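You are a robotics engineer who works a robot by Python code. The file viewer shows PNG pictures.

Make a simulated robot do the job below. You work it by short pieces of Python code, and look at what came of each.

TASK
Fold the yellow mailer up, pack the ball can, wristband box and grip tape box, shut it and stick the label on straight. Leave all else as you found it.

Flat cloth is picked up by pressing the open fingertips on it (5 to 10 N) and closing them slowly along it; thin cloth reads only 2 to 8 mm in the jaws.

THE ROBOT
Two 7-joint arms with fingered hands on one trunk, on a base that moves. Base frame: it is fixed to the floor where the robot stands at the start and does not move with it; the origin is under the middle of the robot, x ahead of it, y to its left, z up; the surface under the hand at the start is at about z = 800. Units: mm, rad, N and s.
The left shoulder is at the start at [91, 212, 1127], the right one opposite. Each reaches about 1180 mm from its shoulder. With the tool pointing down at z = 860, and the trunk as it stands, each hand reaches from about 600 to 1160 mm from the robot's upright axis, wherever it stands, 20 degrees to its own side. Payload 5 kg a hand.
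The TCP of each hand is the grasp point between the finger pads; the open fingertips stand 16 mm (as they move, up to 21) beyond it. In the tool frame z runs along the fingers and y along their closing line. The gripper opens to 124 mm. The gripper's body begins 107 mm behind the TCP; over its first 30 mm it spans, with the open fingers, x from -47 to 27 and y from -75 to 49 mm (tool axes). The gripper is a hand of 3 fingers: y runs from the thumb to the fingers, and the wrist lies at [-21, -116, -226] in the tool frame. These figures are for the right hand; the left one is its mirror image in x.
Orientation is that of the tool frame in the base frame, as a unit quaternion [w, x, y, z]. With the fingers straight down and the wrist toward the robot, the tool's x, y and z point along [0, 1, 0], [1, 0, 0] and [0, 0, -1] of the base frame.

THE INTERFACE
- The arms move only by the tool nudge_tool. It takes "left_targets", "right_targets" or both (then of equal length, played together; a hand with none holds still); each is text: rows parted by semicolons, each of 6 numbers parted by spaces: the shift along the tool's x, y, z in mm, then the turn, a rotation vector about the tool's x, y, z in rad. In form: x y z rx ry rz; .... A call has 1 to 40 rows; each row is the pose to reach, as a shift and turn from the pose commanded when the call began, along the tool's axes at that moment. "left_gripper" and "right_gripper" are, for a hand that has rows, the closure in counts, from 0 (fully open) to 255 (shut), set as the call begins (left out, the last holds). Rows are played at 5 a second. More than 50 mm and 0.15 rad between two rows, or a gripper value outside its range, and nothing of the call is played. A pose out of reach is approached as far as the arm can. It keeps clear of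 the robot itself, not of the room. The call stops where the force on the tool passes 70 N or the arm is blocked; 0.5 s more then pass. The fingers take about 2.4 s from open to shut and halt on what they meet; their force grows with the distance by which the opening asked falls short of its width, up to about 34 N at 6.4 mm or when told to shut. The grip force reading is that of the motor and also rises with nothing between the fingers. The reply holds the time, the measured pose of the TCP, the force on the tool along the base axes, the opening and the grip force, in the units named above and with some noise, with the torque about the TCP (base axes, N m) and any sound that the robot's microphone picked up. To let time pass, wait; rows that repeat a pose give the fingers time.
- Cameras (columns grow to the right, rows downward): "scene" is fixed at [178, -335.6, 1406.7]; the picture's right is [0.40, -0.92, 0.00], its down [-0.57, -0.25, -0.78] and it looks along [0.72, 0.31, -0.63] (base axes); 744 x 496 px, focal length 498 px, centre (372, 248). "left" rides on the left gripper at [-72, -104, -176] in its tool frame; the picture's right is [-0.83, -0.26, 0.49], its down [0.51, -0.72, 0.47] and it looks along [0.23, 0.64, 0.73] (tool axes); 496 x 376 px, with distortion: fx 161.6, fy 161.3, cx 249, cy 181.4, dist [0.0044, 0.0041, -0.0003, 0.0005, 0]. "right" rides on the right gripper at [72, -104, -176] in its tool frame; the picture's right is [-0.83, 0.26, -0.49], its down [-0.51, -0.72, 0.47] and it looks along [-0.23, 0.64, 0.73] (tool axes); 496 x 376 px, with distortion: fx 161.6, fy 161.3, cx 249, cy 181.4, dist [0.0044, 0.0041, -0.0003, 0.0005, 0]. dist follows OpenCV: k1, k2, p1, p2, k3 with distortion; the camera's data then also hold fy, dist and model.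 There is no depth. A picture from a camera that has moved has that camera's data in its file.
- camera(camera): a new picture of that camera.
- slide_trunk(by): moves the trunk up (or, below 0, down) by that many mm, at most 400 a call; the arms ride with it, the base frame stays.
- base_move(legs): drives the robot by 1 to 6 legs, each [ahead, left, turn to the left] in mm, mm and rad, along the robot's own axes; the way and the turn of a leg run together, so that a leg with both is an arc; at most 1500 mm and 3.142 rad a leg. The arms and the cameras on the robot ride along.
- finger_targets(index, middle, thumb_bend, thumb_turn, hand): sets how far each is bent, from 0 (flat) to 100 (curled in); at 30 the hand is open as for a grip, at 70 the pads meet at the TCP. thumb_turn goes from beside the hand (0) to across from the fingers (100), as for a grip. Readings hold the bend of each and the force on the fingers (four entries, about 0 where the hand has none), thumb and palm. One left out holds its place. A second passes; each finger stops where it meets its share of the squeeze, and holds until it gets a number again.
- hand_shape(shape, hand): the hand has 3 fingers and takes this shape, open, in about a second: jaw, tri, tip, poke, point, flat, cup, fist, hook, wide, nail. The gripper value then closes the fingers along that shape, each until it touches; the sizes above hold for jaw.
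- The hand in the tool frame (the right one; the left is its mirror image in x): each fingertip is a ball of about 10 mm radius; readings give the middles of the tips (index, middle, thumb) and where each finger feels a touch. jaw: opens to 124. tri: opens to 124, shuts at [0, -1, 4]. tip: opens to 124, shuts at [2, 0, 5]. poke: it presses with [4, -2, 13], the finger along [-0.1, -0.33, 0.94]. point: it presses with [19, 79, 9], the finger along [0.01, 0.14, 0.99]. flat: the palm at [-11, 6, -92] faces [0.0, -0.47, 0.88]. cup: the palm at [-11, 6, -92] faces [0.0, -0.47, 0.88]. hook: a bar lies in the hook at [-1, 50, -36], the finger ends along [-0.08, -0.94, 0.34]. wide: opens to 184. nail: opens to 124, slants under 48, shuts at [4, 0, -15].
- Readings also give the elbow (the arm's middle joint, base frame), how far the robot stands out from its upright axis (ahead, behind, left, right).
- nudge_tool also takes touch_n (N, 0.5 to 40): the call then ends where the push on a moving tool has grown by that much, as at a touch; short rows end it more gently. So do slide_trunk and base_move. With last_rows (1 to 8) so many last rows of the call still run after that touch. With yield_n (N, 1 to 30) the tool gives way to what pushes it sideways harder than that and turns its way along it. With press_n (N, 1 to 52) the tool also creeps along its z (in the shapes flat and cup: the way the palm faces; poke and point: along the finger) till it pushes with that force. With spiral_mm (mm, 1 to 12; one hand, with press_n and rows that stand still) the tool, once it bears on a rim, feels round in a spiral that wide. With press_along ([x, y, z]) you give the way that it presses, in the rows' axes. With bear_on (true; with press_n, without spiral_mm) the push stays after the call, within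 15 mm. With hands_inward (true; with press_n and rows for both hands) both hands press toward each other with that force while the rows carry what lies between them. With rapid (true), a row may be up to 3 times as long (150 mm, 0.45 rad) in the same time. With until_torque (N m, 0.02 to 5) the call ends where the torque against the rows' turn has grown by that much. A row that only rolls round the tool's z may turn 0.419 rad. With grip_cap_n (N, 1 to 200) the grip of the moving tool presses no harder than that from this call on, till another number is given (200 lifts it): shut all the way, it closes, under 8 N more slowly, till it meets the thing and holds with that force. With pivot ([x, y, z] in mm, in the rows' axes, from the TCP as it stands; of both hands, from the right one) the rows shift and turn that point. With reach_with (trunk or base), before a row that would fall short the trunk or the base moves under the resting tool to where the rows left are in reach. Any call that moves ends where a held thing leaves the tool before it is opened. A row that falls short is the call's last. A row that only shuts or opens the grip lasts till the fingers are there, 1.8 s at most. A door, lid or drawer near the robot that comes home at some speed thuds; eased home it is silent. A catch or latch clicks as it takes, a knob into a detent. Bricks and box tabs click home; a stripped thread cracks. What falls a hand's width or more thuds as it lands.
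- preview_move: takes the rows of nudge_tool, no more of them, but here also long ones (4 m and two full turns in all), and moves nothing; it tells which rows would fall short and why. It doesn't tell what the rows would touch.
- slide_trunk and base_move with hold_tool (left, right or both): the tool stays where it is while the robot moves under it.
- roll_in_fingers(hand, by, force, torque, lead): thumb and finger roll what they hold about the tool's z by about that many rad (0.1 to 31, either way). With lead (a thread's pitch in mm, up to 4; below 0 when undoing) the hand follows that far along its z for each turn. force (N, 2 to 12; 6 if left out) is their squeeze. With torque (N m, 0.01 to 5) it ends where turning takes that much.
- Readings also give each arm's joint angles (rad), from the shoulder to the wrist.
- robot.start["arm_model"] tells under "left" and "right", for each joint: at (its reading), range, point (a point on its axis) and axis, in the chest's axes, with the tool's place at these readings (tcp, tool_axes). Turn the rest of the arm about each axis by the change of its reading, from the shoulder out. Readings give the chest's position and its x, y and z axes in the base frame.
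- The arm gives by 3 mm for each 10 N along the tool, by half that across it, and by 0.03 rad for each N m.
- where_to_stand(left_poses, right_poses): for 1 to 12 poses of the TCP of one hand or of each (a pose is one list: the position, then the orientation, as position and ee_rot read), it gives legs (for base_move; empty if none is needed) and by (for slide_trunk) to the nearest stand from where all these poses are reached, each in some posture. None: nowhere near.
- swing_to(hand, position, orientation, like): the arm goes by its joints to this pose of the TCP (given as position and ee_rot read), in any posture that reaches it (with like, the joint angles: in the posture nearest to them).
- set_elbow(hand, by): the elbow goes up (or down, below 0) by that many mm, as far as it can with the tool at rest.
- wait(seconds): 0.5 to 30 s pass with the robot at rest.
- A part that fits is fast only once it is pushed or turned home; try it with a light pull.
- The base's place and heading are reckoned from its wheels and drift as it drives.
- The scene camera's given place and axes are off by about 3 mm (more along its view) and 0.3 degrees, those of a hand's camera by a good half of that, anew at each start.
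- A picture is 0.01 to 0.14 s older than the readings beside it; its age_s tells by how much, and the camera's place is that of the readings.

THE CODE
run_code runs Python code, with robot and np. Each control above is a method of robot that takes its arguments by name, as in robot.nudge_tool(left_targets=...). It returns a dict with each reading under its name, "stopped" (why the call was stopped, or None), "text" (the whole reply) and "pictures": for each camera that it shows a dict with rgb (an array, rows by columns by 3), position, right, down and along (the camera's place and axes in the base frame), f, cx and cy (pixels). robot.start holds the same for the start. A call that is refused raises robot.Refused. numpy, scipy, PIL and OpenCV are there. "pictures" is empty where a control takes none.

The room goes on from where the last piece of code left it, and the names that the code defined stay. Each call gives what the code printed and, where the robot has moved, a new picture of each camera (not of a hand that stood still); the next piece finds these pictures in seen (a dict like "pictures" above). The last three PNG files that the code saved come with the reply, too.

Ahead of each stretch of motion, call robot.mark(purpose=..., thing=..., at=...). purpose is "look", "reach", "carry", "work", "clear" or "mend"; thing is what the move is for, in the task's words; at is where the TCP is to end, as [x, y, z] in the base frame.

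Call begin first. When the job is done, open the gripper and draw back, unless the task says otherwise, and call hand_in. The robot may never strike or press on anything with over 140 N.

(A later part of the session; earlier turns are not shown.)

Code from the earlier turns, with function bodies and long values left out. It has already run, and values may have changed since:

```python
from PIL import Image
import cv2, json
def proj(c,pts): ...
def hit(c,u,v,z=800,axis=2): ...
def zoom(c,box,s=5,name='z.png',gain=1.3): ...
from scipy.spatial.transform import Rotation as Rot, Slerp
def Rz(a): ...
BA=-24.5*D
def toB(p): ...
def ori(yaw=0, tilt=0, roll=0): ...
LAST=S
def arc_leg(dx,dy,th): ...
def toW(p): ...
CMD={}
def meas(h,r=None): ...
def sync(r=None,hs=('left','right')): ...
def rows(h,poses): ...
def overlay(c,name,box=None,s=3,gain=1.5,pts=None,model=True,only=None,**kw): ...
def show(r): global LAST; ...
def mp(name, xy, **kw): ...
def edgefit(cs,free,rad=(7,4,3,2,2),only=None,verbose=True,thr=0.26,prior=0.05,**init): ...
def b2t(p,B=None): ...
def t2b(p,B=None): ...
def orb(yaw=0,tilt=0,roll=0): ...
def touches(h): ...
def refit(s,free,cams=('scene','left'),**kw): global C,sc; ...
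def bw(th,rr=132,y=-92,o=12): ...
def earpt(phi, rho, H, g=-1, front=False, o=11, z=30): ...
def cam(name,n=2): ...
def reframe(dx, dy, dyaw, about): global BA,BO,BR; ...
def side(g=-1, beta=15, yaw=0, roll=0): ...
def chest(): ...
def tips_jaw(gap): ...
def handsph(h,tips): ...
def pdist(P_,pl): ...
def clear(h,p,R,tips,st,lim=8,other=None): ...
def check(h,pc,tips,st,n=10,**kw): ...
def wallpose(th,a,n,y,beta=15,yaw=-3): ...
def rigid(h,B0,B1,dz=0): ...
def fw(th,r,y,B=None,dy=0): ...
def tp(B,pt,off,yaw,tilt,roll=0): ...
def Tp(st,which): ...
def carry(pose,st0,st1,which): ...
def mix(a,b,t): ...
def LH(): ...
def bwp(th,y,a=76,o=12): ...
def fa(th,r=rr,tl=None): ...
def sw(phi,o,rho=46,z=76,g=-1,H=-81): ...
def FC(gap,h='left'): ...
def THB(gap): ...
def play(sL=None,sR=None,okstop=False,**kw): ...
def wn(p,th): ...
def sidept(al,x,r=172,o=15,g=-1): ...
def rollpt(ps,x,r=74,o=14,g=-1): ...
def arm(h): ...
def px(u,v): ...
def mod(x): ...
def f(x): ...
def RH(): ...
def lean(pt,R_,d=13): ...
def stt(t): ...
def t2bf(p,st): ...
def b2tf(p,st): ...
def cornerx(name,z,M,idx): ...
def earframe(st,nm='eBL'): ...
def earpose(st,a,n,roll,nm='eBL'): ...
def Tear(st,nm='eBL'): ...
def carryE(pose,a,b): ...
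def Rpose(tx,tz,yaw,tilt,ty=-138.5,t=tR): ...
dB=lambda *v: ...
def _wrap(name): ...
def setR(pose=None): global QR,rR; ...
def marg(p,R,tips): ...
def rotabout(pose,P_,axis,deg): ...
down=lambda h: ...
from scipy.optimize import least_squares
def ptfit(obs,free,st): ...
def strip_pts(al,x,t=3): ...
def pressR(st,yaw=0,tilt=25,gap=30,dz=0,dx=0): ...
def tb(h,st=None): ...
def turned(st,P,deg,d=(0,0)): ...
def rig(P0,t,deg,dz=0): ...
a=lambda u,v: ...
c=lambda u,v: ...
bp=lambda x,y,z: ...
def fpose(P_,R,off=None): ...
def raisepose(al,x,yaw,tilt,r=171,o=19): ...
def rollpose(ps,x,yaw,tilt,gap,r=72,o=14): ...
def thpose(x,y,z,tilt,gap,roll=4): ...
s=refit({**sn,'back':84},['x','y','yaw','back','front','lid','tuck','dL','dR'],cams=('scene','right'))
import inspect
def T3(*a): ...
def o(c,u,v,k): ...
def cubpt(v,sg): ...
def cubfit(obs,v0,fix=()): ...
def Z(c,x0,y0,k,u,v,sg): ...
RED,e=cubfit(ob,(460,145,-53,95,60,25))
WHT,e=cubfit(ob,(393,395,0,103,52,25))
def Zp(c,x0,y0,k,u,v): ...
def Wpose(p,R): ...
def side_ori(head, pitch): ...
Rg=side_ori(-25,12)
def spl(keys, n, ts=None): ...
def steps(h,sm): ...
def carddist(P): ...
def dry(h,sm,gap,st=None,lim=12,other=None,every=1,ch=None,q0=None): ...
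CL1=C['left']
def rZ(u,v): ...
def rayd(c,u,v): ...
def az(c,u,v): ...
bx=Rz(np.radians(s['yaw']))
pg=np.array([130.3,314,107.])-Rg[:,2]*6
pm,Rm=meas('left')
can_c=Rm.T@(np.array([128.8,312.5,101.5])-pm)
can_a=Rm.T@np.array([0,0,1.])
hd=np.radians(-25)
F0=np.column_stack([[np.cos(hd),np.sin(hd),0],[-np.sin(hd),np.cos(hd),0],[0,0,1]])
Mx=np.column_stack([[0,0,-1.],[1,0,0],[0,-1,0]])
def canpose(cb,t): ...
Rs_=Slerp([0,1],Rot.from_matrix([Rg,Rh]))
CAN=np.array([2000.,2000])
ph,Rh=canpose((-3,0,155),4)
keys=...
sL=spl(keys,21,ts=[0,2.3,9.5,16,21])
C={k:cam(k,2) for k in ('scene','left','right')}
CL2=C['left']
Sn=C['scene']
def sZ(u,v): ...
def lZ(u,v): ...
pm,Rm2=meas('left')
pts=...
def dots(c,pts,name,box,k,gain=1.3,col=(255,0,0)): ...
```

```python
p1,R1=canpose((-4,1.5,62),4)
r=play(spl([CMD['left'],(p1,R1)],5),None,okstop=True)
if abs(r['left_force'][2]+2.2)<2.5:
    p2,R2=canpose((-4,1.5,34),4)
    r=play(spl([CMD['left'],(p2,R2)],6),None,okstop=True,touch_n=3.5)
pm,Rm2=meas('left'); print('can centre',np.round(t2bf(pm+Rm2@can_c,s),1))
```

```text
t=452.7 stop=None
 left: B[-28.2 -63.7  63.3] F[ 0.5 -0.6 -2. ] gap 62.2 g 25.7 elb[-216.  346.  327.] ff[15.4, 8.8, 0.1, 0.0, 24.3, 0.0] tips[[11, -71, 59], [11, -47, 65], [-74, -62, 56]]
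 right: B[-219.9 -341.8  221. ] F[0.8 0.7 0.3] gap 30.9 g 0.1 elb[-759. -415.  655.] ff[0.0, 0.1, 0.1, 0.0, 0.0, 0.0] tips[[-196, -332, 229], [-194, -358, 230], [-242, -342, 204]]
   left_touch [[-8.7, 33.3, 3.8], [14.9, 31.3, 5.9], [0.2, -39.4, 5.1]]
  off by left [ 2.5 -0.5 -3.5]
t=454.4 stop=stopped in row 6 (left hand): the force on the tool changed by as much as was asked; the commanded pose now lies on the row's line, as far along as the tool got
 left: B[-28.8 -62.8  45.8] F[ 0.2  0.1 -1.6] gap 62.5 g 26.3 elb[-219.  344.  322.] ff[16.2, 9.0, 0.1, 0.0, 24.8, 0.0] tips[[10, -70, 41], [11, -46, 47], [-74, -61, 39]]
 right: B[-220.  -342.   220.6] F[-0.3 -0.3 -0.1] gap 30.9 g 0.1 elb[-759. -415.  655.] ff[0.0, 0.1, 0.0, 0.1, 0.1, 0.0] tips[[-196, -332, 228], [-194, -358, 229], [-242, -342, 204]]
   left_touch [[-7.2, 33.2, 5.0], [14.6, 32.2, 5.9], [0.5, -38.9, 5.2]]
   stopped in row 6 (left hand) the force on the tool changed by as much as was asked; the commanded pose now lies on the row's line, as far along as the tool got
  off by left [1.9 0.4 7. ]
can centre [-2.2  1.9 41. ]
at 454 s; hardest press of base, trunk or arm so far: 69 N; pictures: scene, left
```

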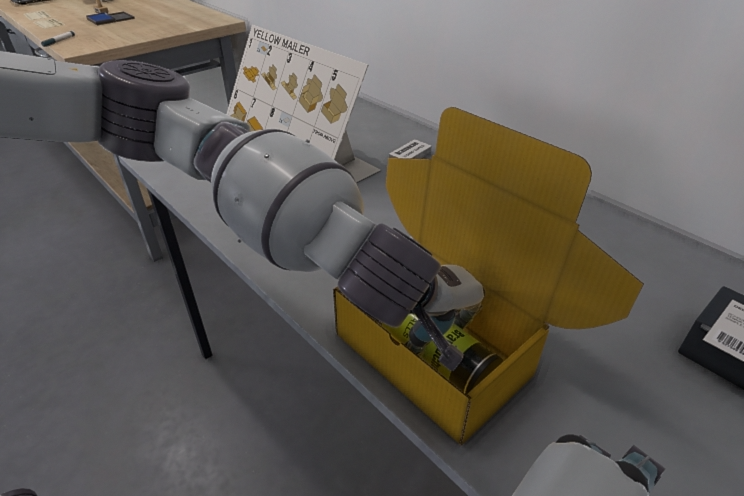

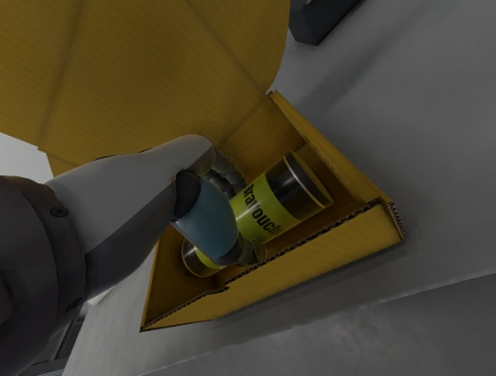

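```python
pm,Rm2=CMD['left']
TH72=np.array([0,-46.5,6.]); th0=t2bf(pm+Rm2@TH72,s); print(np.round(th0,1))
def scoop(x,z,t):
    R=canpose((0,0,0),t)[1]; return bp(x,th0[1],z)-R@TH72,R
keys=[(pm,Rm2),scoop(-39,46,10),scoop(-30,54,16),scoop(-20,61,22),scoop(-13,70,26),scoop(-22,110,26),scoop(-40,160,22)]
sL=[(pm,Rm2)]*3+spl(keys,10,ts=[0,1.5,3,4.3,5.5,8,10]); print(steps('left',sL))
dry('left',sL[3:],72,lim=8)
```

```text
[-45.8  -4.1  36.9]
(np.float64(27.2), 0.081)
0 [-25. -63.  55.] e0.0 q [ 1.7 -0.1 -1.7  1.4  0.5 -1.6  1.5]  wz 262 ['back:midK 7', 'lid:midK 7']
1 [-21. -63.  64.] e0.0 q [ 1.7 -0.1 -1.7  1.4  0.4 -1.6  1.5]  wz 260 []
2 [-16. -63.  72.] e0.0 q [ 1.7 -0.1 -1.7  1.4  0.4 -1.7  1.6]  wz 256 []
3 [-10. -63.  81.] e0.0 q [ 1.7 -0.1 -1.7  1.4  0.3 -1.7  1.6]  wz 250 ['lid:mid 8']
4 [ -4. -63.  90.] e0.0 q [ 1.7 -0.1 -1.8  1.4  0.3 -1.7  1.6]  wz 247 ['lid:mid 6']
5 [ -3. -63. 102.] e0.0 q [ 1.7 -0.1 -1.8  1.5  0.3 -1.7  1.6]  wz 253 ['lid:mid 7']
6 [ -7. -63. 117.] e0.0 q [ 1.7 -0.1 -1.8  1.5  0.3 -1.7  1.6]  wz 268 []
7 [-12. -63. 136.] e0.0 q [ 1.8 -0.1 -1.7  1.5  0.3 -1.7  1.6]  wz 287 []
8 [-19. -63. 157.] e0.0 q [ 1.8 -0.1 -1.7  1.5  0.3 -1.8  1.6]  wz 315 []
9 [-28. -63. 183.] e0.0 q [ 1.8 -0.1 -1.7  1.6  0.4 -1.8  1.6]  wz 348 []
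at 454 s; hardest press of base, trunk or arm so far: 69 N; pictures: none, as the robot has not moved
```

```python
robot.mark(purpose='clear',thing='ball can',at=toW(sL[-1][0]).tolist())
r=play(sL,None,okstop=True,left_gripper=155)
```

```text
t=458.2 stop=None
 left: B[-28.9 -62.8 182.9] F[ 0.4 -0.2 -0.2] gap 73.4 g 0.0 elb[-210.  356.  331.] ff[0.0, 0.1, 0.1, 0.0, 0.0, 0.1] tips[[14, -70, 194], [15, -47, 199], [-70, -60, 162]]
 right: B[-220.  -341.9  220.8] F[ 0.2  0.3 -0.2] gap 30.9 g 0.1 elb[-759. -415.  655.] ff[0.0, 0.0, 0.0, 0.1, 0.0, 0.0] tips[[-196, -332, 229], [-195, -358, 230], [-242, -342, 204]]
at 458 s; hardest press of base, trunk or arm so far: 69 N; pictures: scene, left
```

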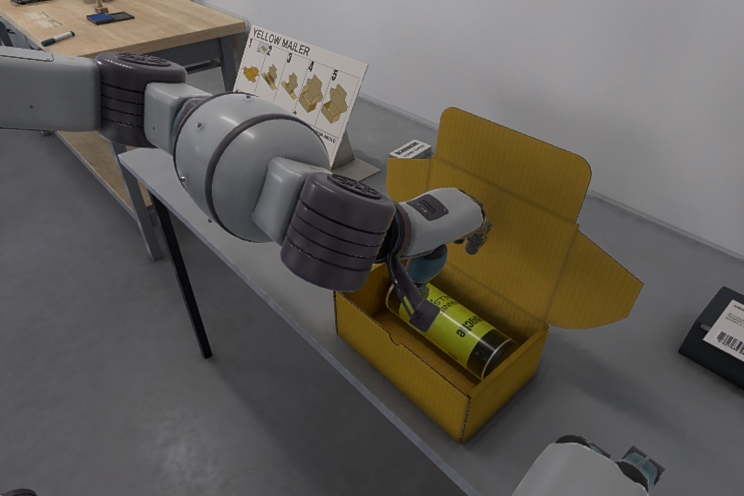

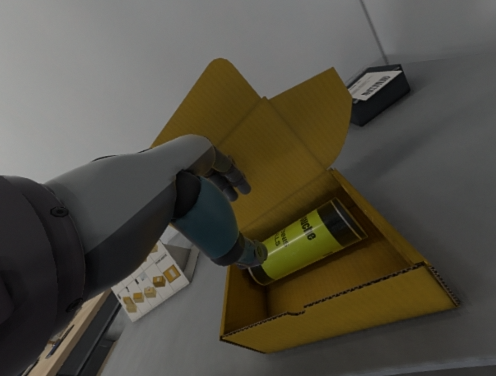

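```python
C={k:cam(k,2) for k in ('scene','left')}
CL3=C['left']
def canpts(x,y): return [bp(x+36*np.cos(a),y+t,39+36*np.sin(a)) for t in (-101.5,101.5) for a in np.linspace(0,2*np.pi,24)]
inner=[bp(x,y,z) for x in (-78,78) for y in (-117,117) for z in (3,100)]
dots(C['left'],canpts(40,2)+inner,'z1.png',(200,150,470,360),5,gain=1.6)
dots(C['scene'],canpts(40,2)+inner,'z2.png',(320,230,570,450),5,gain=1.5)
```

```text
at 458 s; hardest press of base, trunk or arm so far: 69 N; pictures: z1.png, z2.png
```

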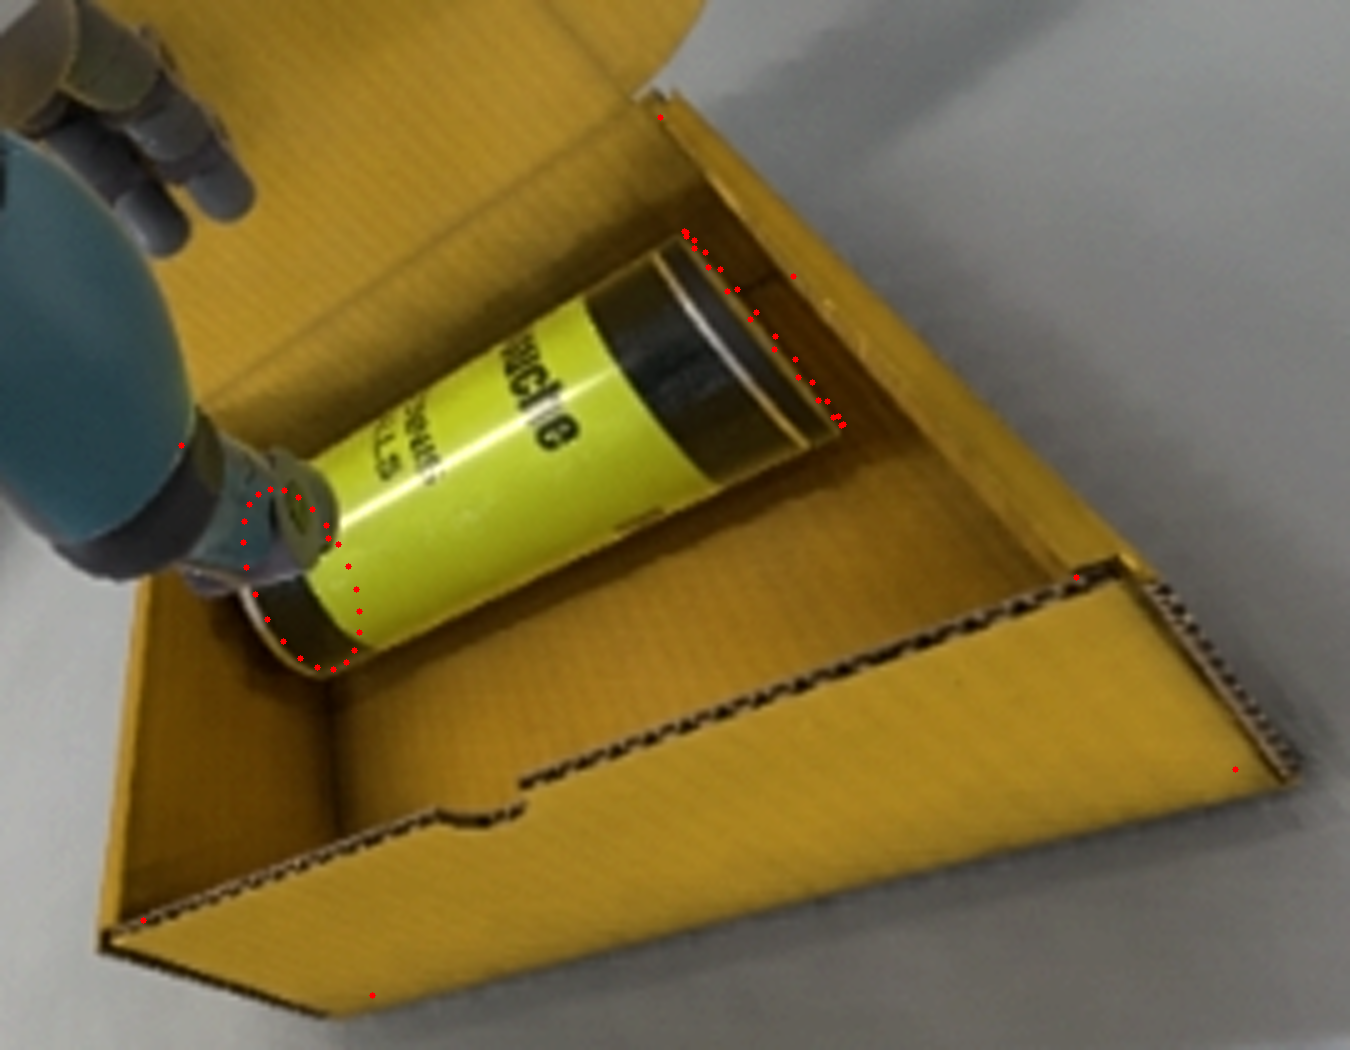

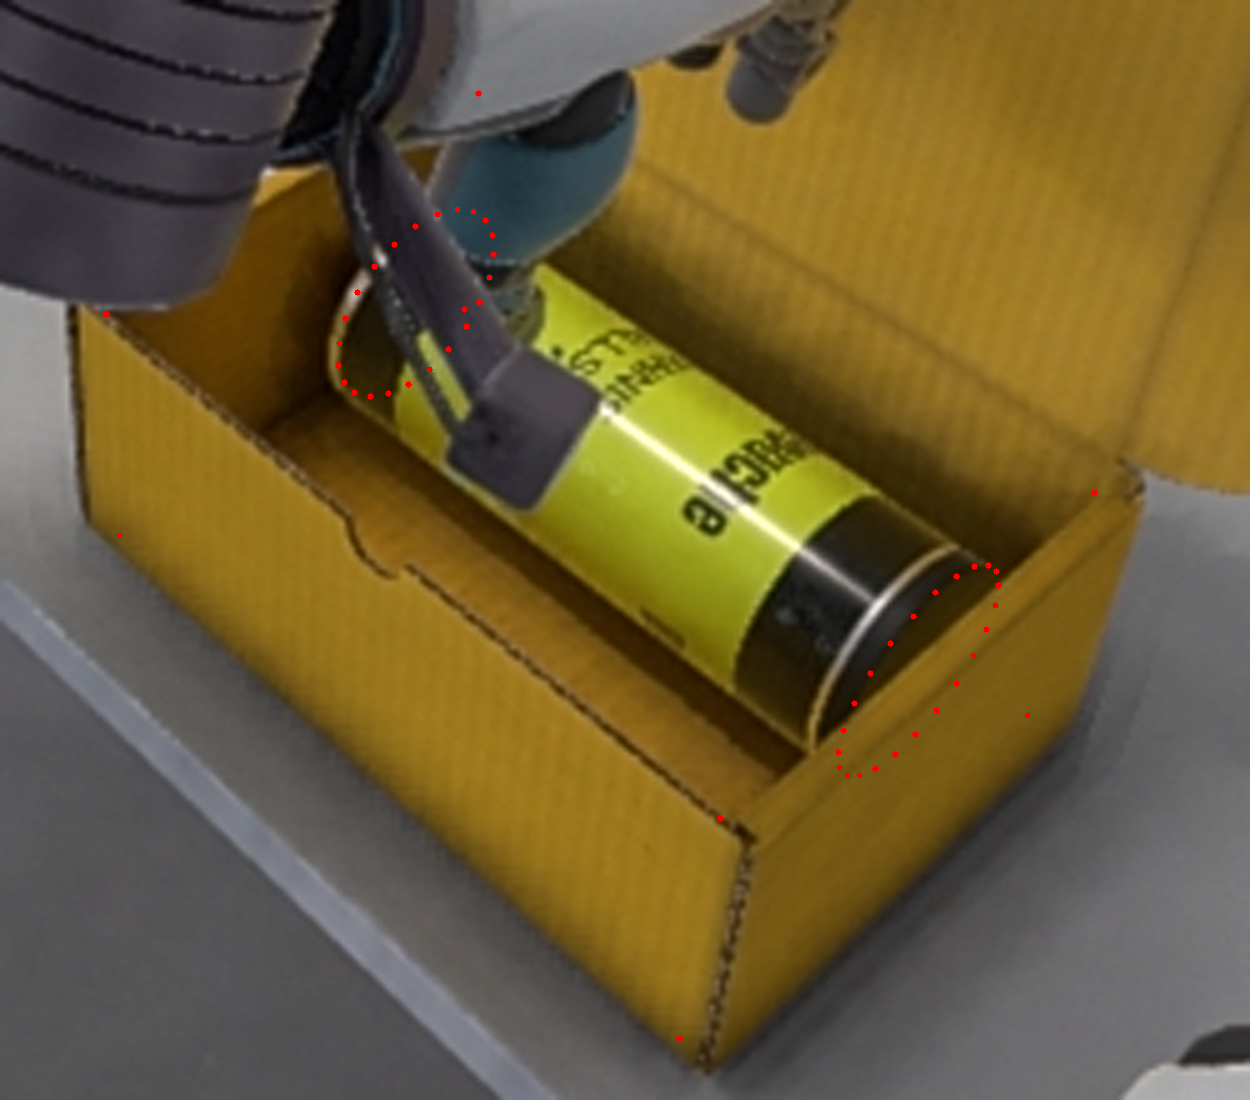

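```python
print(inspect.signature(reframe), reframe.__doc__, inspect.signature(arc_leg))
def basepose():
    x,y,h=LAST['robot x, y, heading']; p=toB(np.array([x,y,800.])); return p[0],p[1],np.degrees(h-BA)
print(basepose())
def leg_to(x,y,hdeg):
    x0,y0,h0=basepose(); th=np.radians(hdeg-h0); d=np.array([x-x0,y-y0,0])
    d=Rz(-np.radians(h0)-th/2)@d/np.sinc(th/2/np.pi)
    return [round(float(d[0]),1),round(float(d[1]),1),round(float(th),4)]
lg=leg_to(-550,240,-18); print(lg)
robot.mark(purpose='reach',thing='wristband box',at=toW(np.array([472,155,20.])).tolist())
t0=LAST['clock']
r=robot.base_move(legs=[lg],hold_tool='left'); show(r); sync(r); print(r['stopped'],r['clock']-t0,basepose(),r['stands out'],chest()[0])
```

```text
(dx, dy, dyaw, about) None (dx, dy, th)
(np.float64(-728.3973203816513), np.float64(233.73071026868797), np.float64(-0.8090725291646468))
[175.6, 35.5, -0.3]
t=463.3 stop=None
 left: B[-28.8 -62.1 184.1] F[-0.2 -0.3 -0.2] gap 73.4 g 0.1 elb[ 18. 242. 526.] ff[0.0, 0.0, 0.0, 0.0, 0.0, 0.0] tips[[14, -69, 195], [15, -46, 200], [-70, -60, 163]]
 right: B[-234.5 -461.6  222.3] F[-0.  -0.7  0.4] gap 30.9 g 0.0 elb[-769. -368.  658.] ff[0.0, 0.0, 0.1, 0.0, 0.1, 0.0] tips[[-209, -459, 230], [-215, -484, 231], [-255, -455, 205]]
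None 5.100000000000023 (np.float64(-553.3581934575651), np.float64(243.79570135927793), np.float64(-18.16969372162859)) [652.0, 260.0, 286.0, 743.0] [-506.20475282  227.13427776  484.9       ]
at 463 s; hardest press of base, trunk or arm so far: 69 N; pictures: scene, right
```

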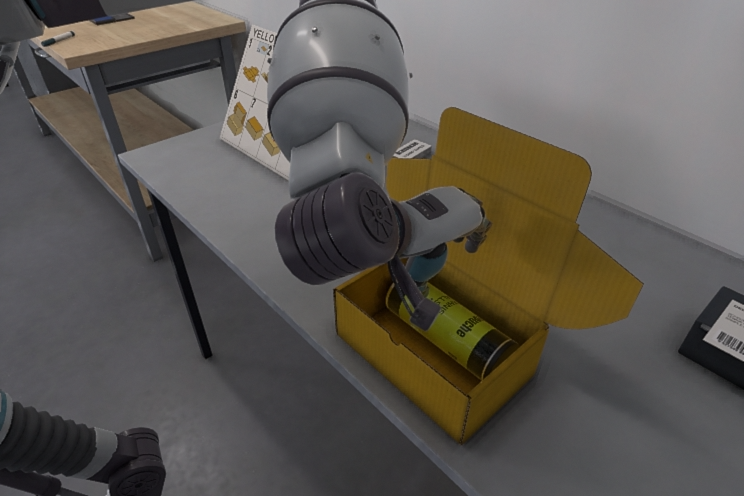

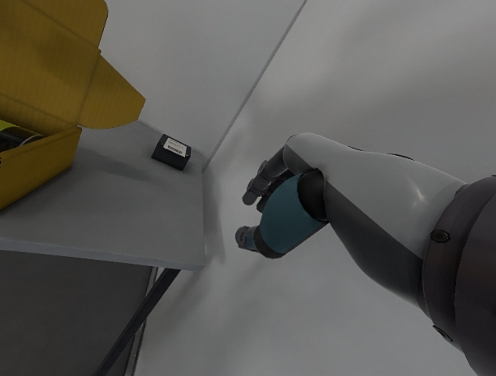

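```python
C={k:cam(k,2) for k in ('scene','left','right')}
CR2=C['right']
feat=[(200+1118/5,150+557/5,100),(200+1288/5,150+782/5,0),(200+101/5,150+950/5,100),(200+325/5,150+1016/5,0),(200+675/5,150+92/5,102),(200+521/5,150+783/5,100),(334,68,221),(264,97,260)]
def drift(c0,c1,feat):
    g0=cv2.cvtColor(np.clip(c0['rgb'],0,255).astype(np.uint8),cv2.COLOR_RGB2GRAY); g1=cv2.cvtColor(np.clip(c1['rgb'],0,255).astype(np.uint8),cv2.COLOR_RGB2GRAY)
    g1=np.clip(g1*(g0.mean()/g1.mean()),0,255).astype(np.uint8)
    P0=np.array([hit(c0,u-.5,v-.5,z) for u,v,z in feat]); a=np.array([[u-.5,v-.5] for u,v,z in feat],np.float32)
    b0=np.array([np.array(proj(c1,p)).ravel() for p in P0],np.float32)
    b,stt,er=cv2.calcOpticalFlowPyrLK(g0,g1,a.reshape(-1,1,2),b0.reshape(-1,1,2).copy(),winSize=(17,17),maxLevel=2,flags=cv2.OPTFLOW_USE_INITIAL_FLOW)
    b=b.reshape(-1,2); m=P0.mean(0)
    def f(v): return np.concatenate([np.array(proj(c1,m+Rz(np.radians(v[2]))@(p-m)+[v[0],v[1],v[3]])).ravel()-bb for p,bb in zip(P0,b)])
    r=least_squares(f,[0,0,0,0],loss='soft_l1'); return r.x,m,np.round(r.fun,1)
print(drift(CL3,C['left'],feat))
```

```text
(array([-2.11334147, -2.56895634, -0.1960761 , -0.69175832]), array([ -42.78797262, -109.3466417 ,  110.375     ]), array([ 0.1, -0. , -0.2, -0.1, -0.1,  0.2,  0.1, -0.1,  0. ,  0.2, -0. ,
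        0.2,  0.1,  0. ,  0.1, -0.2]))
at 463 s; hardest press of base, trunk or arm so far: 69 N; pictures: none, as the robot has not moved
```

```python
sp0=np.array(C['scene']['position'])
reframe(-2.1,-2.6,-0.2,np.array([-42.8,-109.3,0]))
C={k:cam(k,1) for k in ('scene','left')}
print(drift(CL3,C['left'],feat)[0], np.array(C['scene']['position'])-sp0)
sync(LAST); print(CMD['left'][0])
```

```text
[-0.01104113  0.03036156  0.00537244 -0.70689178] [0. 0. 0.]
[-26.86641716 -59.43341682 184.1       ]
at 463 s; hardest press of base, trunk or arm so far: 69 N; pictures: none, as the robot has not moved
```

```python
def cubc(v): return [cubpt(v,(a,b,c)) for a in (-1,1) for b in (-1,1) for c in (0,1)]
dots(CL1,cubc(RED)+cubc(WHT),'z1.png',(245,185,335,290),12,gain=1.3,col=(0,0,255))
Rr0=ori(-50.6,0,8)
phov=np.array([468,152,85.])
p0,R0_=CMD['left']; Rs_=Slerp([0,1],Rot.from_matrix([R0_,Rr0]))
keys=[(p0,R0_),(np.array([-35,110,235.]),Rs_(0.2).as_matrix()),(np.array([70,245,245.]),Rs_(0.5).as_matrix()),(np.array([290,225,175.]),Rs_(0.85).as_matrix()),(phov,Rr0)]
sL=spl(keys,19); print(steps('left',sL))
q=dry('left',sL,128,every=2,lim=30)
```

```text
(np.float64(49.5), 0.071)
0 [-31. -17. 200.] e0.0 q [ 2.2  0.1 -2.   2.1  0.9 -2.   2.2]  wz 368 ['lid:idxT 25', 'tuck:mid 28']
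2 [-35.  64. 226.] e0.0 q [ 2.2  0.3 -2.   2.3  0.9 -2.   2.2]  wz 401 []
4 [-29. 140. 238.] e1.5 q [ 2.4  0.4 -2.1  2.5  0.8 -1.8  2.1]  wz 421 []
6 [ 25. 221. 244.] e16.5 q [ 2.5  0.8 -2.3  2.5  0.7 -1.4  1.8]  wz 439 []
8 [ 91. 245. 243.] e0.0 q [ 2.6  0.9 -2.3  2.4  0.7 -1.2  1.5]  wz 445 []
10 [170. 240. 222.] e0.0 q [ 2.6  0.9 -2.4  2.2  0.8 -0.9  1.3]  wz 432 []
12 [255. 230. 189.] e0.0 q [ 2.5  0.8 -2.4  1.9  0.9 -0.6  1.1]  wz 406 []
14 [330. 216. 158.] e0.0 q [ 2.4  0.7 -2.5  1.7  1.2 -0.4  0.8]  wz 379 []
16 [401. 189. 124.] e0.0 q [ 2.3  0.6 -2.3  1.4  1.6 -0.4  0.3]  wz 347 []
18 [468. 152.  85.] e0.0 q [ 2.   0.5 -2.1  1.   1.9 -0.5 -0.2] card wrist 155 fa 52 wz 311 []
at 463 s; hardest press of base, trunk or arm so far: 69 N; pictures: z1.png
```

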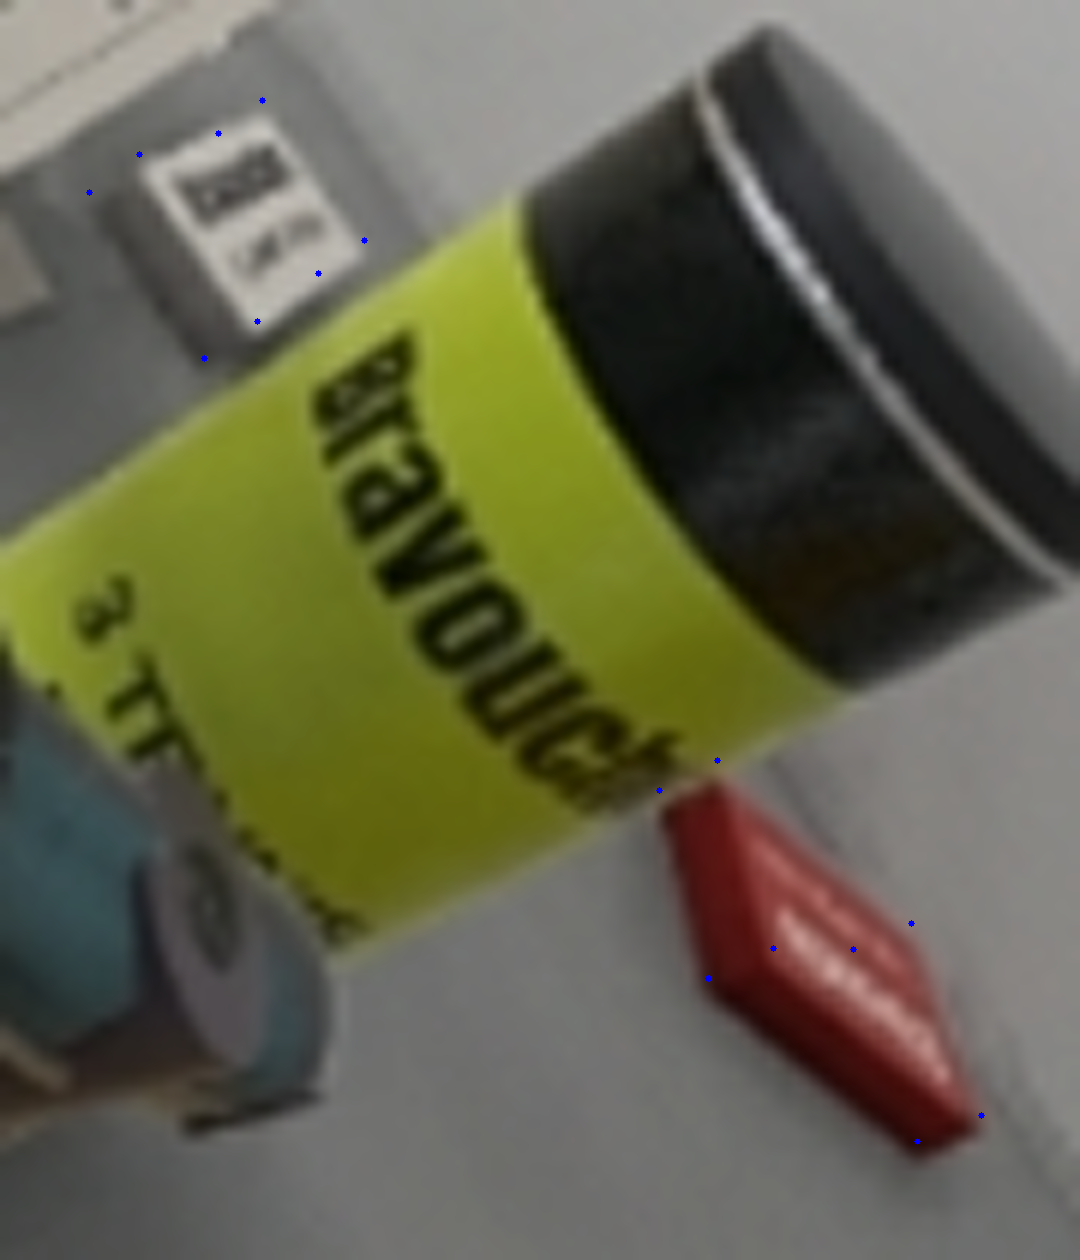

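```python
RED[:2]=(467,150); WHT[:2]=(401,408)
phov=np.array([464,148,85.])
keys=[(p0,R0_),(np.array([-25,115,235.]),Rs_(0.45).as_matrix()),(np.array([85,235,245.]),Rs_(0.75).as_matrix()),(np.array([290,215,175.]),Rs_(0.95).as_matrix()),(phov,Rr0)]
sL=spl(keys,19); print(steps('left',sL))
q=dry('left',sL,128,every=1,lim=25)
print(robot.preview_move(left_targets=rows('left',sL))['text'])
```

```text
(np.float64(48.5), 0.097)
0 [-27. -17. 200.] e0.0 q [ 2.2  0.1 -2.   2.1  0.9 -1.9  2.2]  wz 371 ['lid:idxT 20', 'tuck:mid 22']
1 [-26.  24. 213.] e0.0 q [ 2.2  0.2 -2.   2.3  0.9 -1.9  2.1]  wz 392 ['lid:mid 19', 'tuck:mid 19']
2 [-26.  62. 225.] e0.0 q [ 2.3  0.3 -2.   2.4  0.8 -1.8  2. ]  wz 410 ['lid:midT 20', 'tuck:mid 19', 'dL:midT 20']
3 [-25.  98. 233.] e0.0 q [ 2.3  0.5 -2.   2.5  0.8 -1.7  1.9]  wz 425 ['dL:midT 20']
4 [-22. 133. 237.] e0.2 q [ 2.3  0.6 -2.1  2.5  0.8 -1.6  1.8]  wz 435 ['dL:midT 21']
5 [ -1. 173. 241.] e8.0 q [ 2.3  0.8 -2.   2.5  0.7 -1.5  1.6]  wz 445 ['dL:idxT 14']
6 [ 32. 209. 243.] e0.0 q [ 2.4  0.9 -2.1  2.5  0.7 -1.3  1.4]  wz 451 ['dL:idxT 22']
7 [ 68. 232. 245.] e0.0 q [ 2.4  1.  -2.1  2.4  0.8 -1.2  1.2]  wz 457 []
8 [101. 235. 244.] e0.0 q [ 2.4  1.1 -2.1  2.3  0.9 -1.1  1.1]  wz 459 []
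9 [137. 233. 236.] e0.0 q [ 2.4  1.  -2.1  2.2  0.9 -1.   1. ]  wz 453 []
10 [176. 230. 223.] e0.0 q [ 2.4  1.  -2.1  2.1  0.9 -0.9  0.9]  wz 442 []
11 [217. 225. 207.] e0.0 q [ 2.3  1.  -2.1  2.   1.  -0.8  0.8]  wz 427 []
12 [257. 220. 189.] e0.0 q [ 2.3  0.9 -2.1  1.9  1.1 -0.7  0.7]  wz 412 []
13 [294. 214. 173.] e0.0 q [ 2.3  0.9 -2.1  1.7  1.2 -0.6  0.5]  wz 397 []
14 [330. 206. 158.] e0.0 q [ 2.2  0.8 -2.1  1.6  1.3 -0.6  0.4]  wz 382 []
15 [364. 195. 141.] e0.0 q [ 2.2  0.7 -2.1  1.5  1.4 -0.6  0.3]  wz 365 []
16 [398. 181. 123.] e0.0 q [ 2.1  0.7 -2.1  1.3  1.5 -0.5  0.2]  wz 348 []
17 [432. 165. 104.] e0.0 q [ 2.   0.6 -2.   1.2  1.6 -0.6  0. ] card wrist 131 fa 58 wz 330 []
18 [464. 148.  85.] e0.0 q [ 2.   0.5 -1.9  1.   1.7 -0.6 -0.1] card wrist 156 fa 45 wz 311 []
left hand would fall short: row 6, 7 (row 6: joint 4 at its end (1 is at the shoulder); short by 45.0 mm and 0.07 rad; another posture of the arm reaches the last pose; with reach_with the robot looks for a place from which the rows are in reach)
left fingertips at the last pose, as now bent (base frame): [[1205.0, -283.0, 878.0], [1228.0, -278.0, 882.0], [1189.0, -193.0, 881.0]]
at 463 s; hardest press of base, trunk or arm so far: 69 N; pictures: scene
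```

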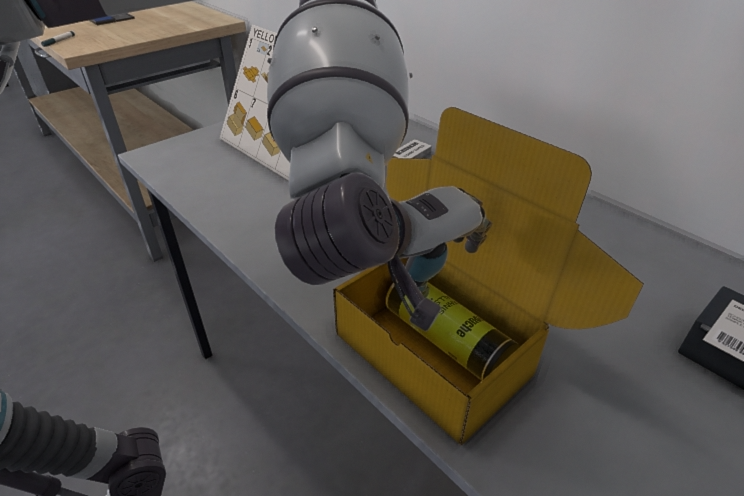

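```python
keys=[(p0,R0_),(np.array([-25,120,235.]),ori(5,3,17)),(np.array([70,225,245.]),ori(-3,0,17)),(np.array([290,215,175.]),ori(-35,0,11)),(phov,Rr0)]
sL=spl(keys,19); print(steps('left',sL))
q=dry('left',sL,128,every=1,lim=25)
print(robot.preview_move(left_targets=rows('left',sL))['text'])
```

```text
(np.float64(47.9), 0.099)
0 [-27. -17. 199.] e0.0 q [ 2.1  0.1 -1.9  2.1  1.  -2.   2.2]  wz 377 ['lid:idxT 18', 'tuck:mid 22']
1 [-27.  24. 212.] e0.0 q [ 2.2  0.2 -1.9  2.2  1.  -2.   2.2]  wz 402 ['lid:mid 17', 'tuck:mid 18', 'dL:mid 25']
2 [-26.  62. 223.] e0.0 q [ 2.2  0.3 -1.9  2.2  1.1 -2.   2.2]  wz 424 ['lid:idxT 17', 'tuck:idx 19', 'dL:idxT 17']
3 [-25.  99. 232.] e0.0 q [ 2.2  0.4 -1.8  2.3  1.2 -2.   2.1]  wz 441 ['dL:idxT 17']
4 [-23. 133. 237.] e0.0 q [ 2.2  0.5 -1.8  2.3  1.2 -1.9  2.1]  wz 452 ['dL:idxT 15']
5 [ -3. 173. 241.] e0.0 q [ 2.2  0.6 -1.9  2.3  1.1 -1.9  2. ]  wz 458 ['dL:idxT 14']
6 [ 30. 207. 244.] e0.0 q [ 2.3  0.7 -1.9  2.3  1.1 -1.8  1.8]  wz 463 []
7 [ 65. 225. 245.] e0.0 q [ 2.3  0.8 -1.9  2.3  1.  -1.7  1.7]  wz 466 []
8 [ 99. 225. 242.] e0.0 q [ 2.3  0.8 -1.9  2.3  1.  -1.6  1.5]  wz 465 []
9 [136. 224. 234.] e0.0 q [ 2.3  0.9 -1.9  2.2  0.9 -1.5  1.4]  wz 457 []
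10 [176. 222. 220.] e0.0 q [ 2.2  0.9 -1.9  2.1  0.9 -1.3  1.3]  wz 445 []
11 [217. 220. 205.] e0.0 q [ 2.2  0.9 -2.   2.   0.9 -1.2  1.1]  wz 430 []
12 [257. 218. 188.] e0.0 q [ 2.2  0.9 -2.   1.9  0.9 -1.   1. ]  wz 413 []
13 [295. 215. 173.] e0.0 q [ 2.2  0.9 -2.   1.8  1.  -0.9  0.8]  wz 398 []
14 [330. 208. 158.] e0.0 q [ 2.1  0.8 -2.   1.7  1.1 -0.8  0.7]  wz 383 []
15 [365. 197. 141.] e0.0 q [ 2.1  0.8 -2.   1.5  1.2 -0.7  0.5]  wz 367 []
16 [399. 183. 123.] e0.0 q [ 2.   0.7 -1.9  1.4  1.3 -0.7  0.3]  wz 349 []
17 [432. 166. 105.] e0.0 q [ 2.   0.6 -1.9  1.2  1.4 -0.6  0.1] card wrist 133 fa 50 wz 330 []
18 [464. 148.  85.] e0.0 q [ 1.9  0.5 -1.8  1.   1.6 -0.6 -0.1] card wrist 156 fa 36 wz 311 []
every row is in reach
left fingertips at the last pose, as now bent (base frame): [[1205.0, -283.0, 878.0], [1228.0, -278.0, 882.0], [1189.0, -193.0, 881.0]]
at 463 s; hardest press of base, trunk or arm so far: 69 N; pictures: scene
```

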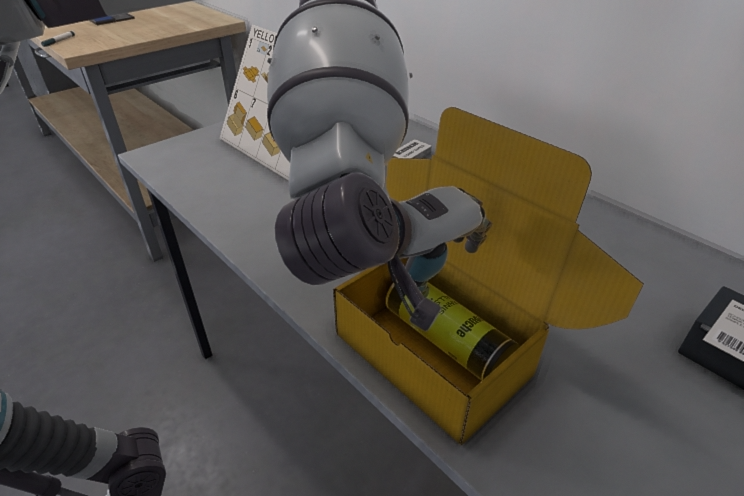

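```python
phov=np.array([450,156,112.])
keys=[(p0,R0_),(np.array([-28,120,235.]),ori(5,3,17)),(np.array([68,228,245.]),ori(-3,0,17)),(np.array([290,215,190.]),ori(-35,0,11)),(phov,Rr0)]
sL=spl(keys,19); print(steps('left',sL))
r=play(sL,None,left_gripper=76)
def fa_card(h='left'):
    J=arm(h); fa=np.array([J[5]+(J[3]-J[5])*t for t in np.linspace(0.15,1,8)]); return np.round(carddist(fa)-np.array([55,70,80,80,80,80,80,80])), np.round(J[3]), np.round(J[5])
print(fa_card())
C={k:cam(k,3) for k in ('scene','left')}
dots(C['left'],cubc(RED)+cubc(WHT),'z1.png',(0,0,496,376),3,gain=1.3,col=(0,0,255))
```

```text
(np.float64(47.2), 0.098)
t=468.2 stop=None
 left: B[452.6 153.6 109. ] F[-0.1  0.5  0. ] gap 130.4 g 0.1 elb[ 48. 511. 473.] ff[0.1, 0.1, 0.0, 0.1, 0.0, 0.0] tips[[494, 92, 106], [512, 106, 108], [404, 212, 108]]
 right: B[-230.8 -459.3  222.2] F[-0.3  0.3  0.6] gap 30.9 g 0.0 elb[-766. -368.  658.] ff[0.0, 0.0, 0.1, 0.1, 0.1, 0.0] tips[[-205, -457, 230], [-211, -482, 231], [-251, -453, 205]]
  off by left [ 2.6 -2.4 -3. ]
(array([115.,  76.,  60.,  74., 103., 137., 173., 210.]), array([ 50., 510., 470.]), array([371., 236., 335.]))
at 468 s; hardest press of base, trunk or arm so far: 69 N; pictures: scene, left, z1.png
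```

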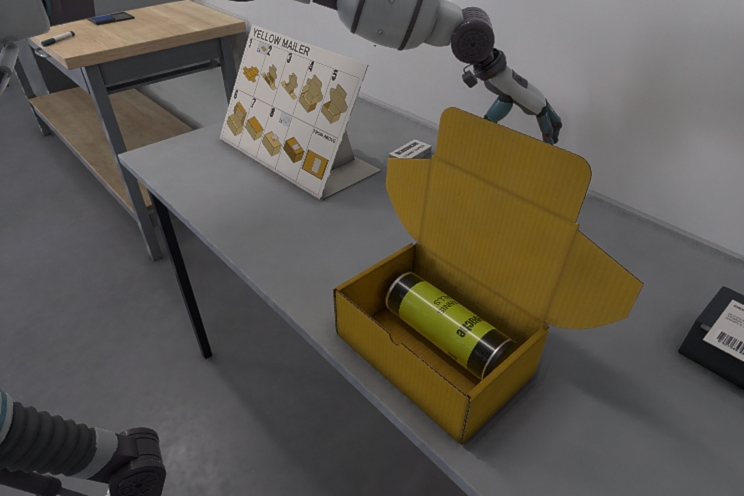

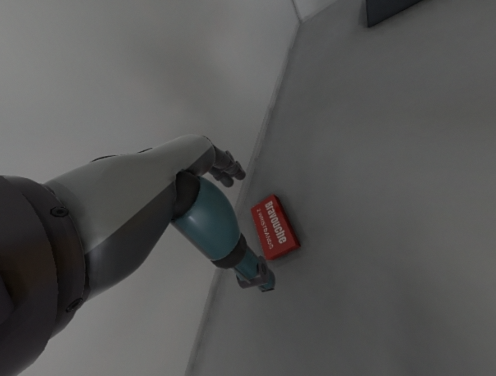

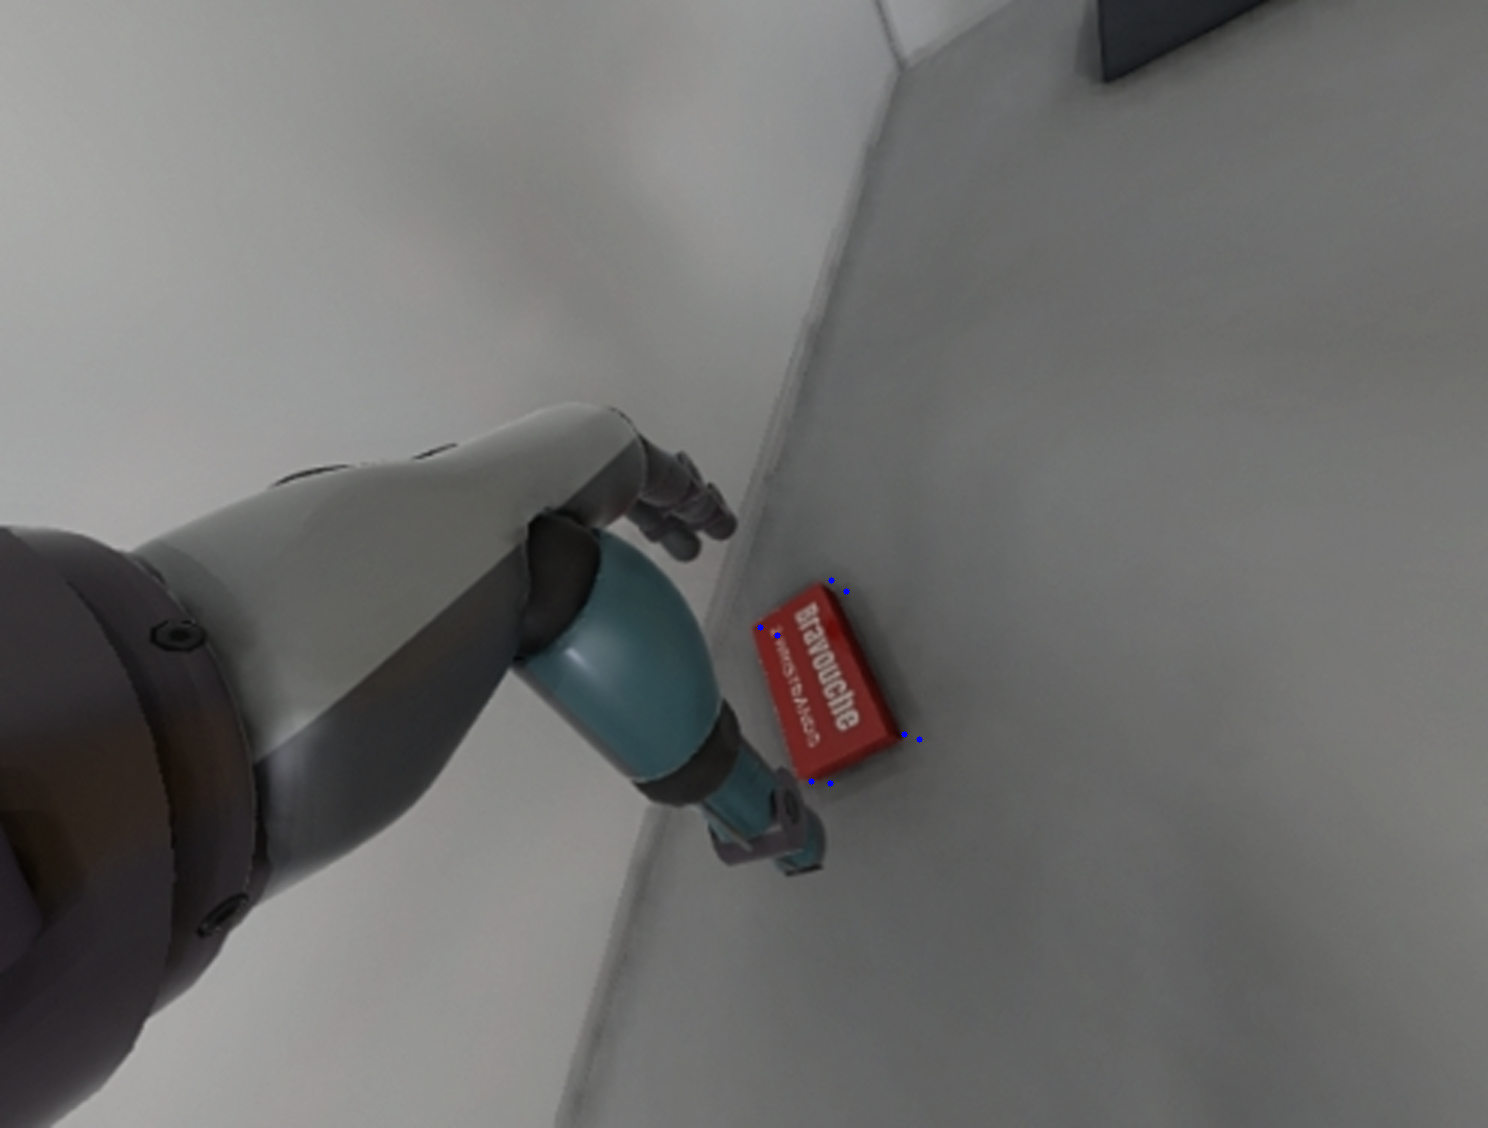

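```python
CL4=C['left']
zoom(CL4,(240,185,315,270),s=14,name='z1.png',gain=1.7)
```

```text
at 468 s; hardest press of base, trunk or arm so far: 69 N; pictures: z1.png
```

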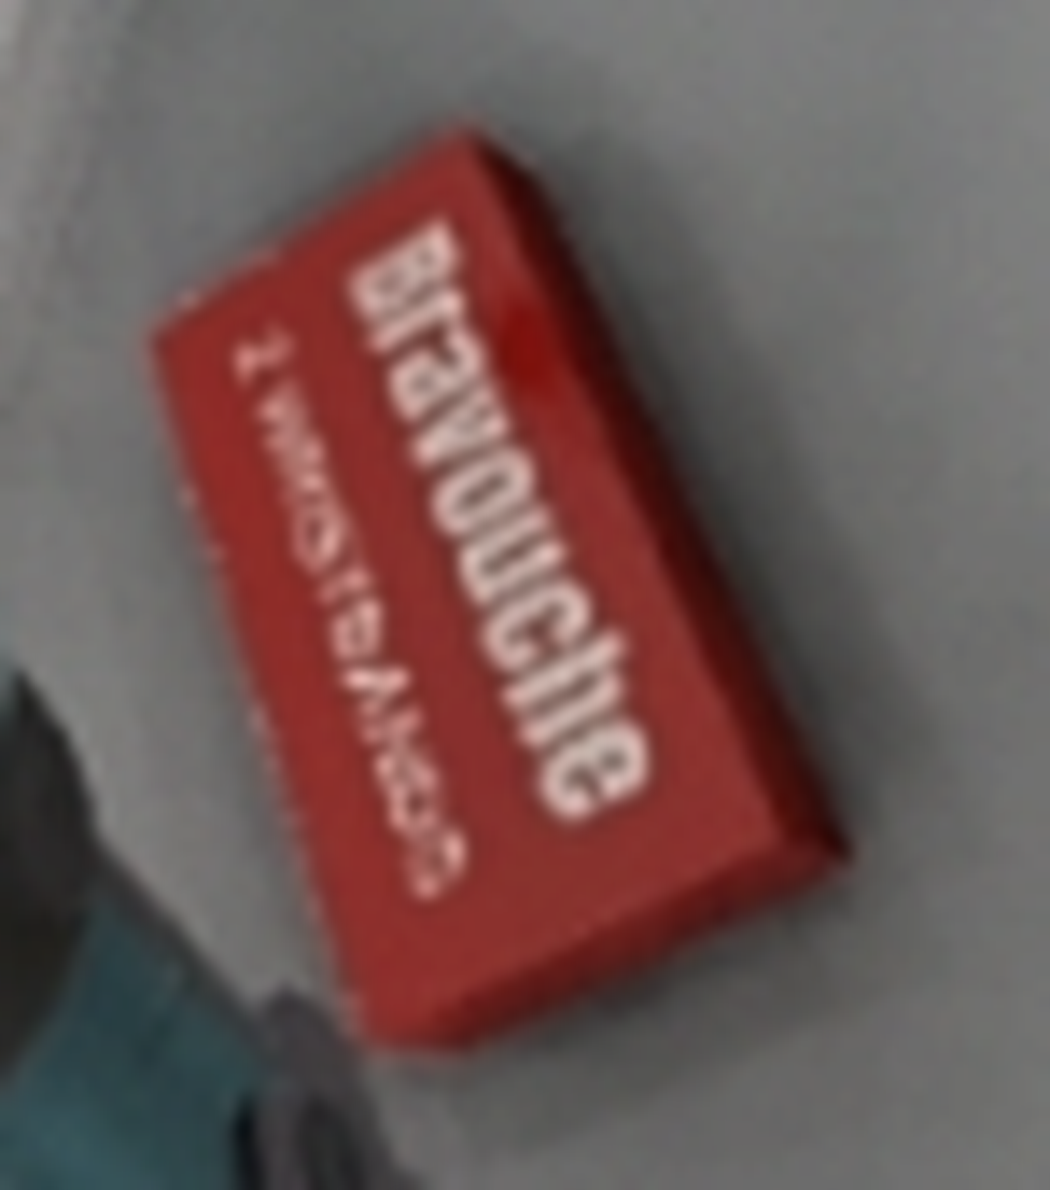

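```python
ob=[Z(CL4,240,185,14,468,122,(1,-1,1)),Z(CL4,240,185,14,148,338,(1,1,1)),Z(CL4,240,185,14,365,1045,(-1,1,1)),Z(CL4,240,185,14,785,838,(-1,-1,1)),Z(CL4,240,185,14,853,857,(-1,-1,0)),Z(CL4,240,185,14,455,1055,(-1,1,0)),Z(CL4,240,185,14,533,180,(1,-1,0))]
RED2,e=cubfit(ob,RED); print(np.round(RED2,1),e)
J=arm('left'); print(np.round(J)); Lu=np.linalg.norm(J[3]-J[1]); Lf=np.linalg.norm(J[5]-J[3]); print(Lu,Lf)
def swivel(w,sh=None):
    sh=J[1] if sh is None else sh; d=w-sh; L=np.linalg.norm(d); u=d/L
    a=(Lu**2-Lf**2+L*L)/(2*L); rad=np.sqrt(max(Lu**2-a*a,0)); upv=np.array([0,0,1.])-u*u[2]; upv/=np.linalg.norm(upv); lf=np.cross(upv,u)
    out=[]
    for ang in (0,30,60,90,120,150,180):
        E=sh+u*a+rad*(upv*np.cos(np.radians(ang))+lf*np.sin(np.radians(ang)))
        fa=np.array([w+(E-w)*t for t in np.linspace(0.15,1,8)]); out.append((ang,int((carddist(fa)-np.array([55,70,80,80,80,80,80,80])).min()),int(E[2])))
    return round(L),out
print(swivel(J[5]))
for ro in (8,12,16):
    R=ori(RED2[2],0,ro); w=np.array([RED2[0],RED2[1],20])+R@np.array([21,-116,-226]); print(ro,np.round(w),swivel(w))
```

```text
[475.3 151.4 -50.9 100.1  57.6  20.2] [-0.2  0.4 -0.  -0.1  0.1 -0.  -0.1 -0.1  0.1  0.1 -0.1  0.   0.2 -0.3]
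[[-448.  344.  476.]
 [-422.  424.  476.]
 [-283.  460.  479.]
 [  50.  510.  470.]
 [ 171.  438.  432.]
 [ 371.  236.  335.]
 [ 396.  215.  292.]]
479.7691766189731 442.99405266115815
(827, [(0, 137, 603), (30, 113, 576), (60, 74, 503), (90, 34, 402), (120, 11, 301), (150, 25, 228), (180, 61, 201)])
8 [394. 235. 247.] (869, [(0, 83, 506), (30, 53, 486), (60, 22, 431), (90, -1, 356), (120, -2, 281), (150, 17, 226), (180, 52, 206)])
12 [382. 225. 245.] (860, [(0, 92, 516), (30, 60, 495), (60, 26, 436), (90, 2, 355), (120, 2, 275), (150, 23, 216), (180, 61, 194)])
16 [369. 215. 243.] (852, [(0, 101, 524), (30, 67, 502), (60, 32, 439), (90, 7, 354), (120, 7, 268), (150, 30, 206), (180, 69, 183)])
at 468 s; hardest press of base, trunk or arm so far: 69 N; pictures: none, as the robot has not moved
```

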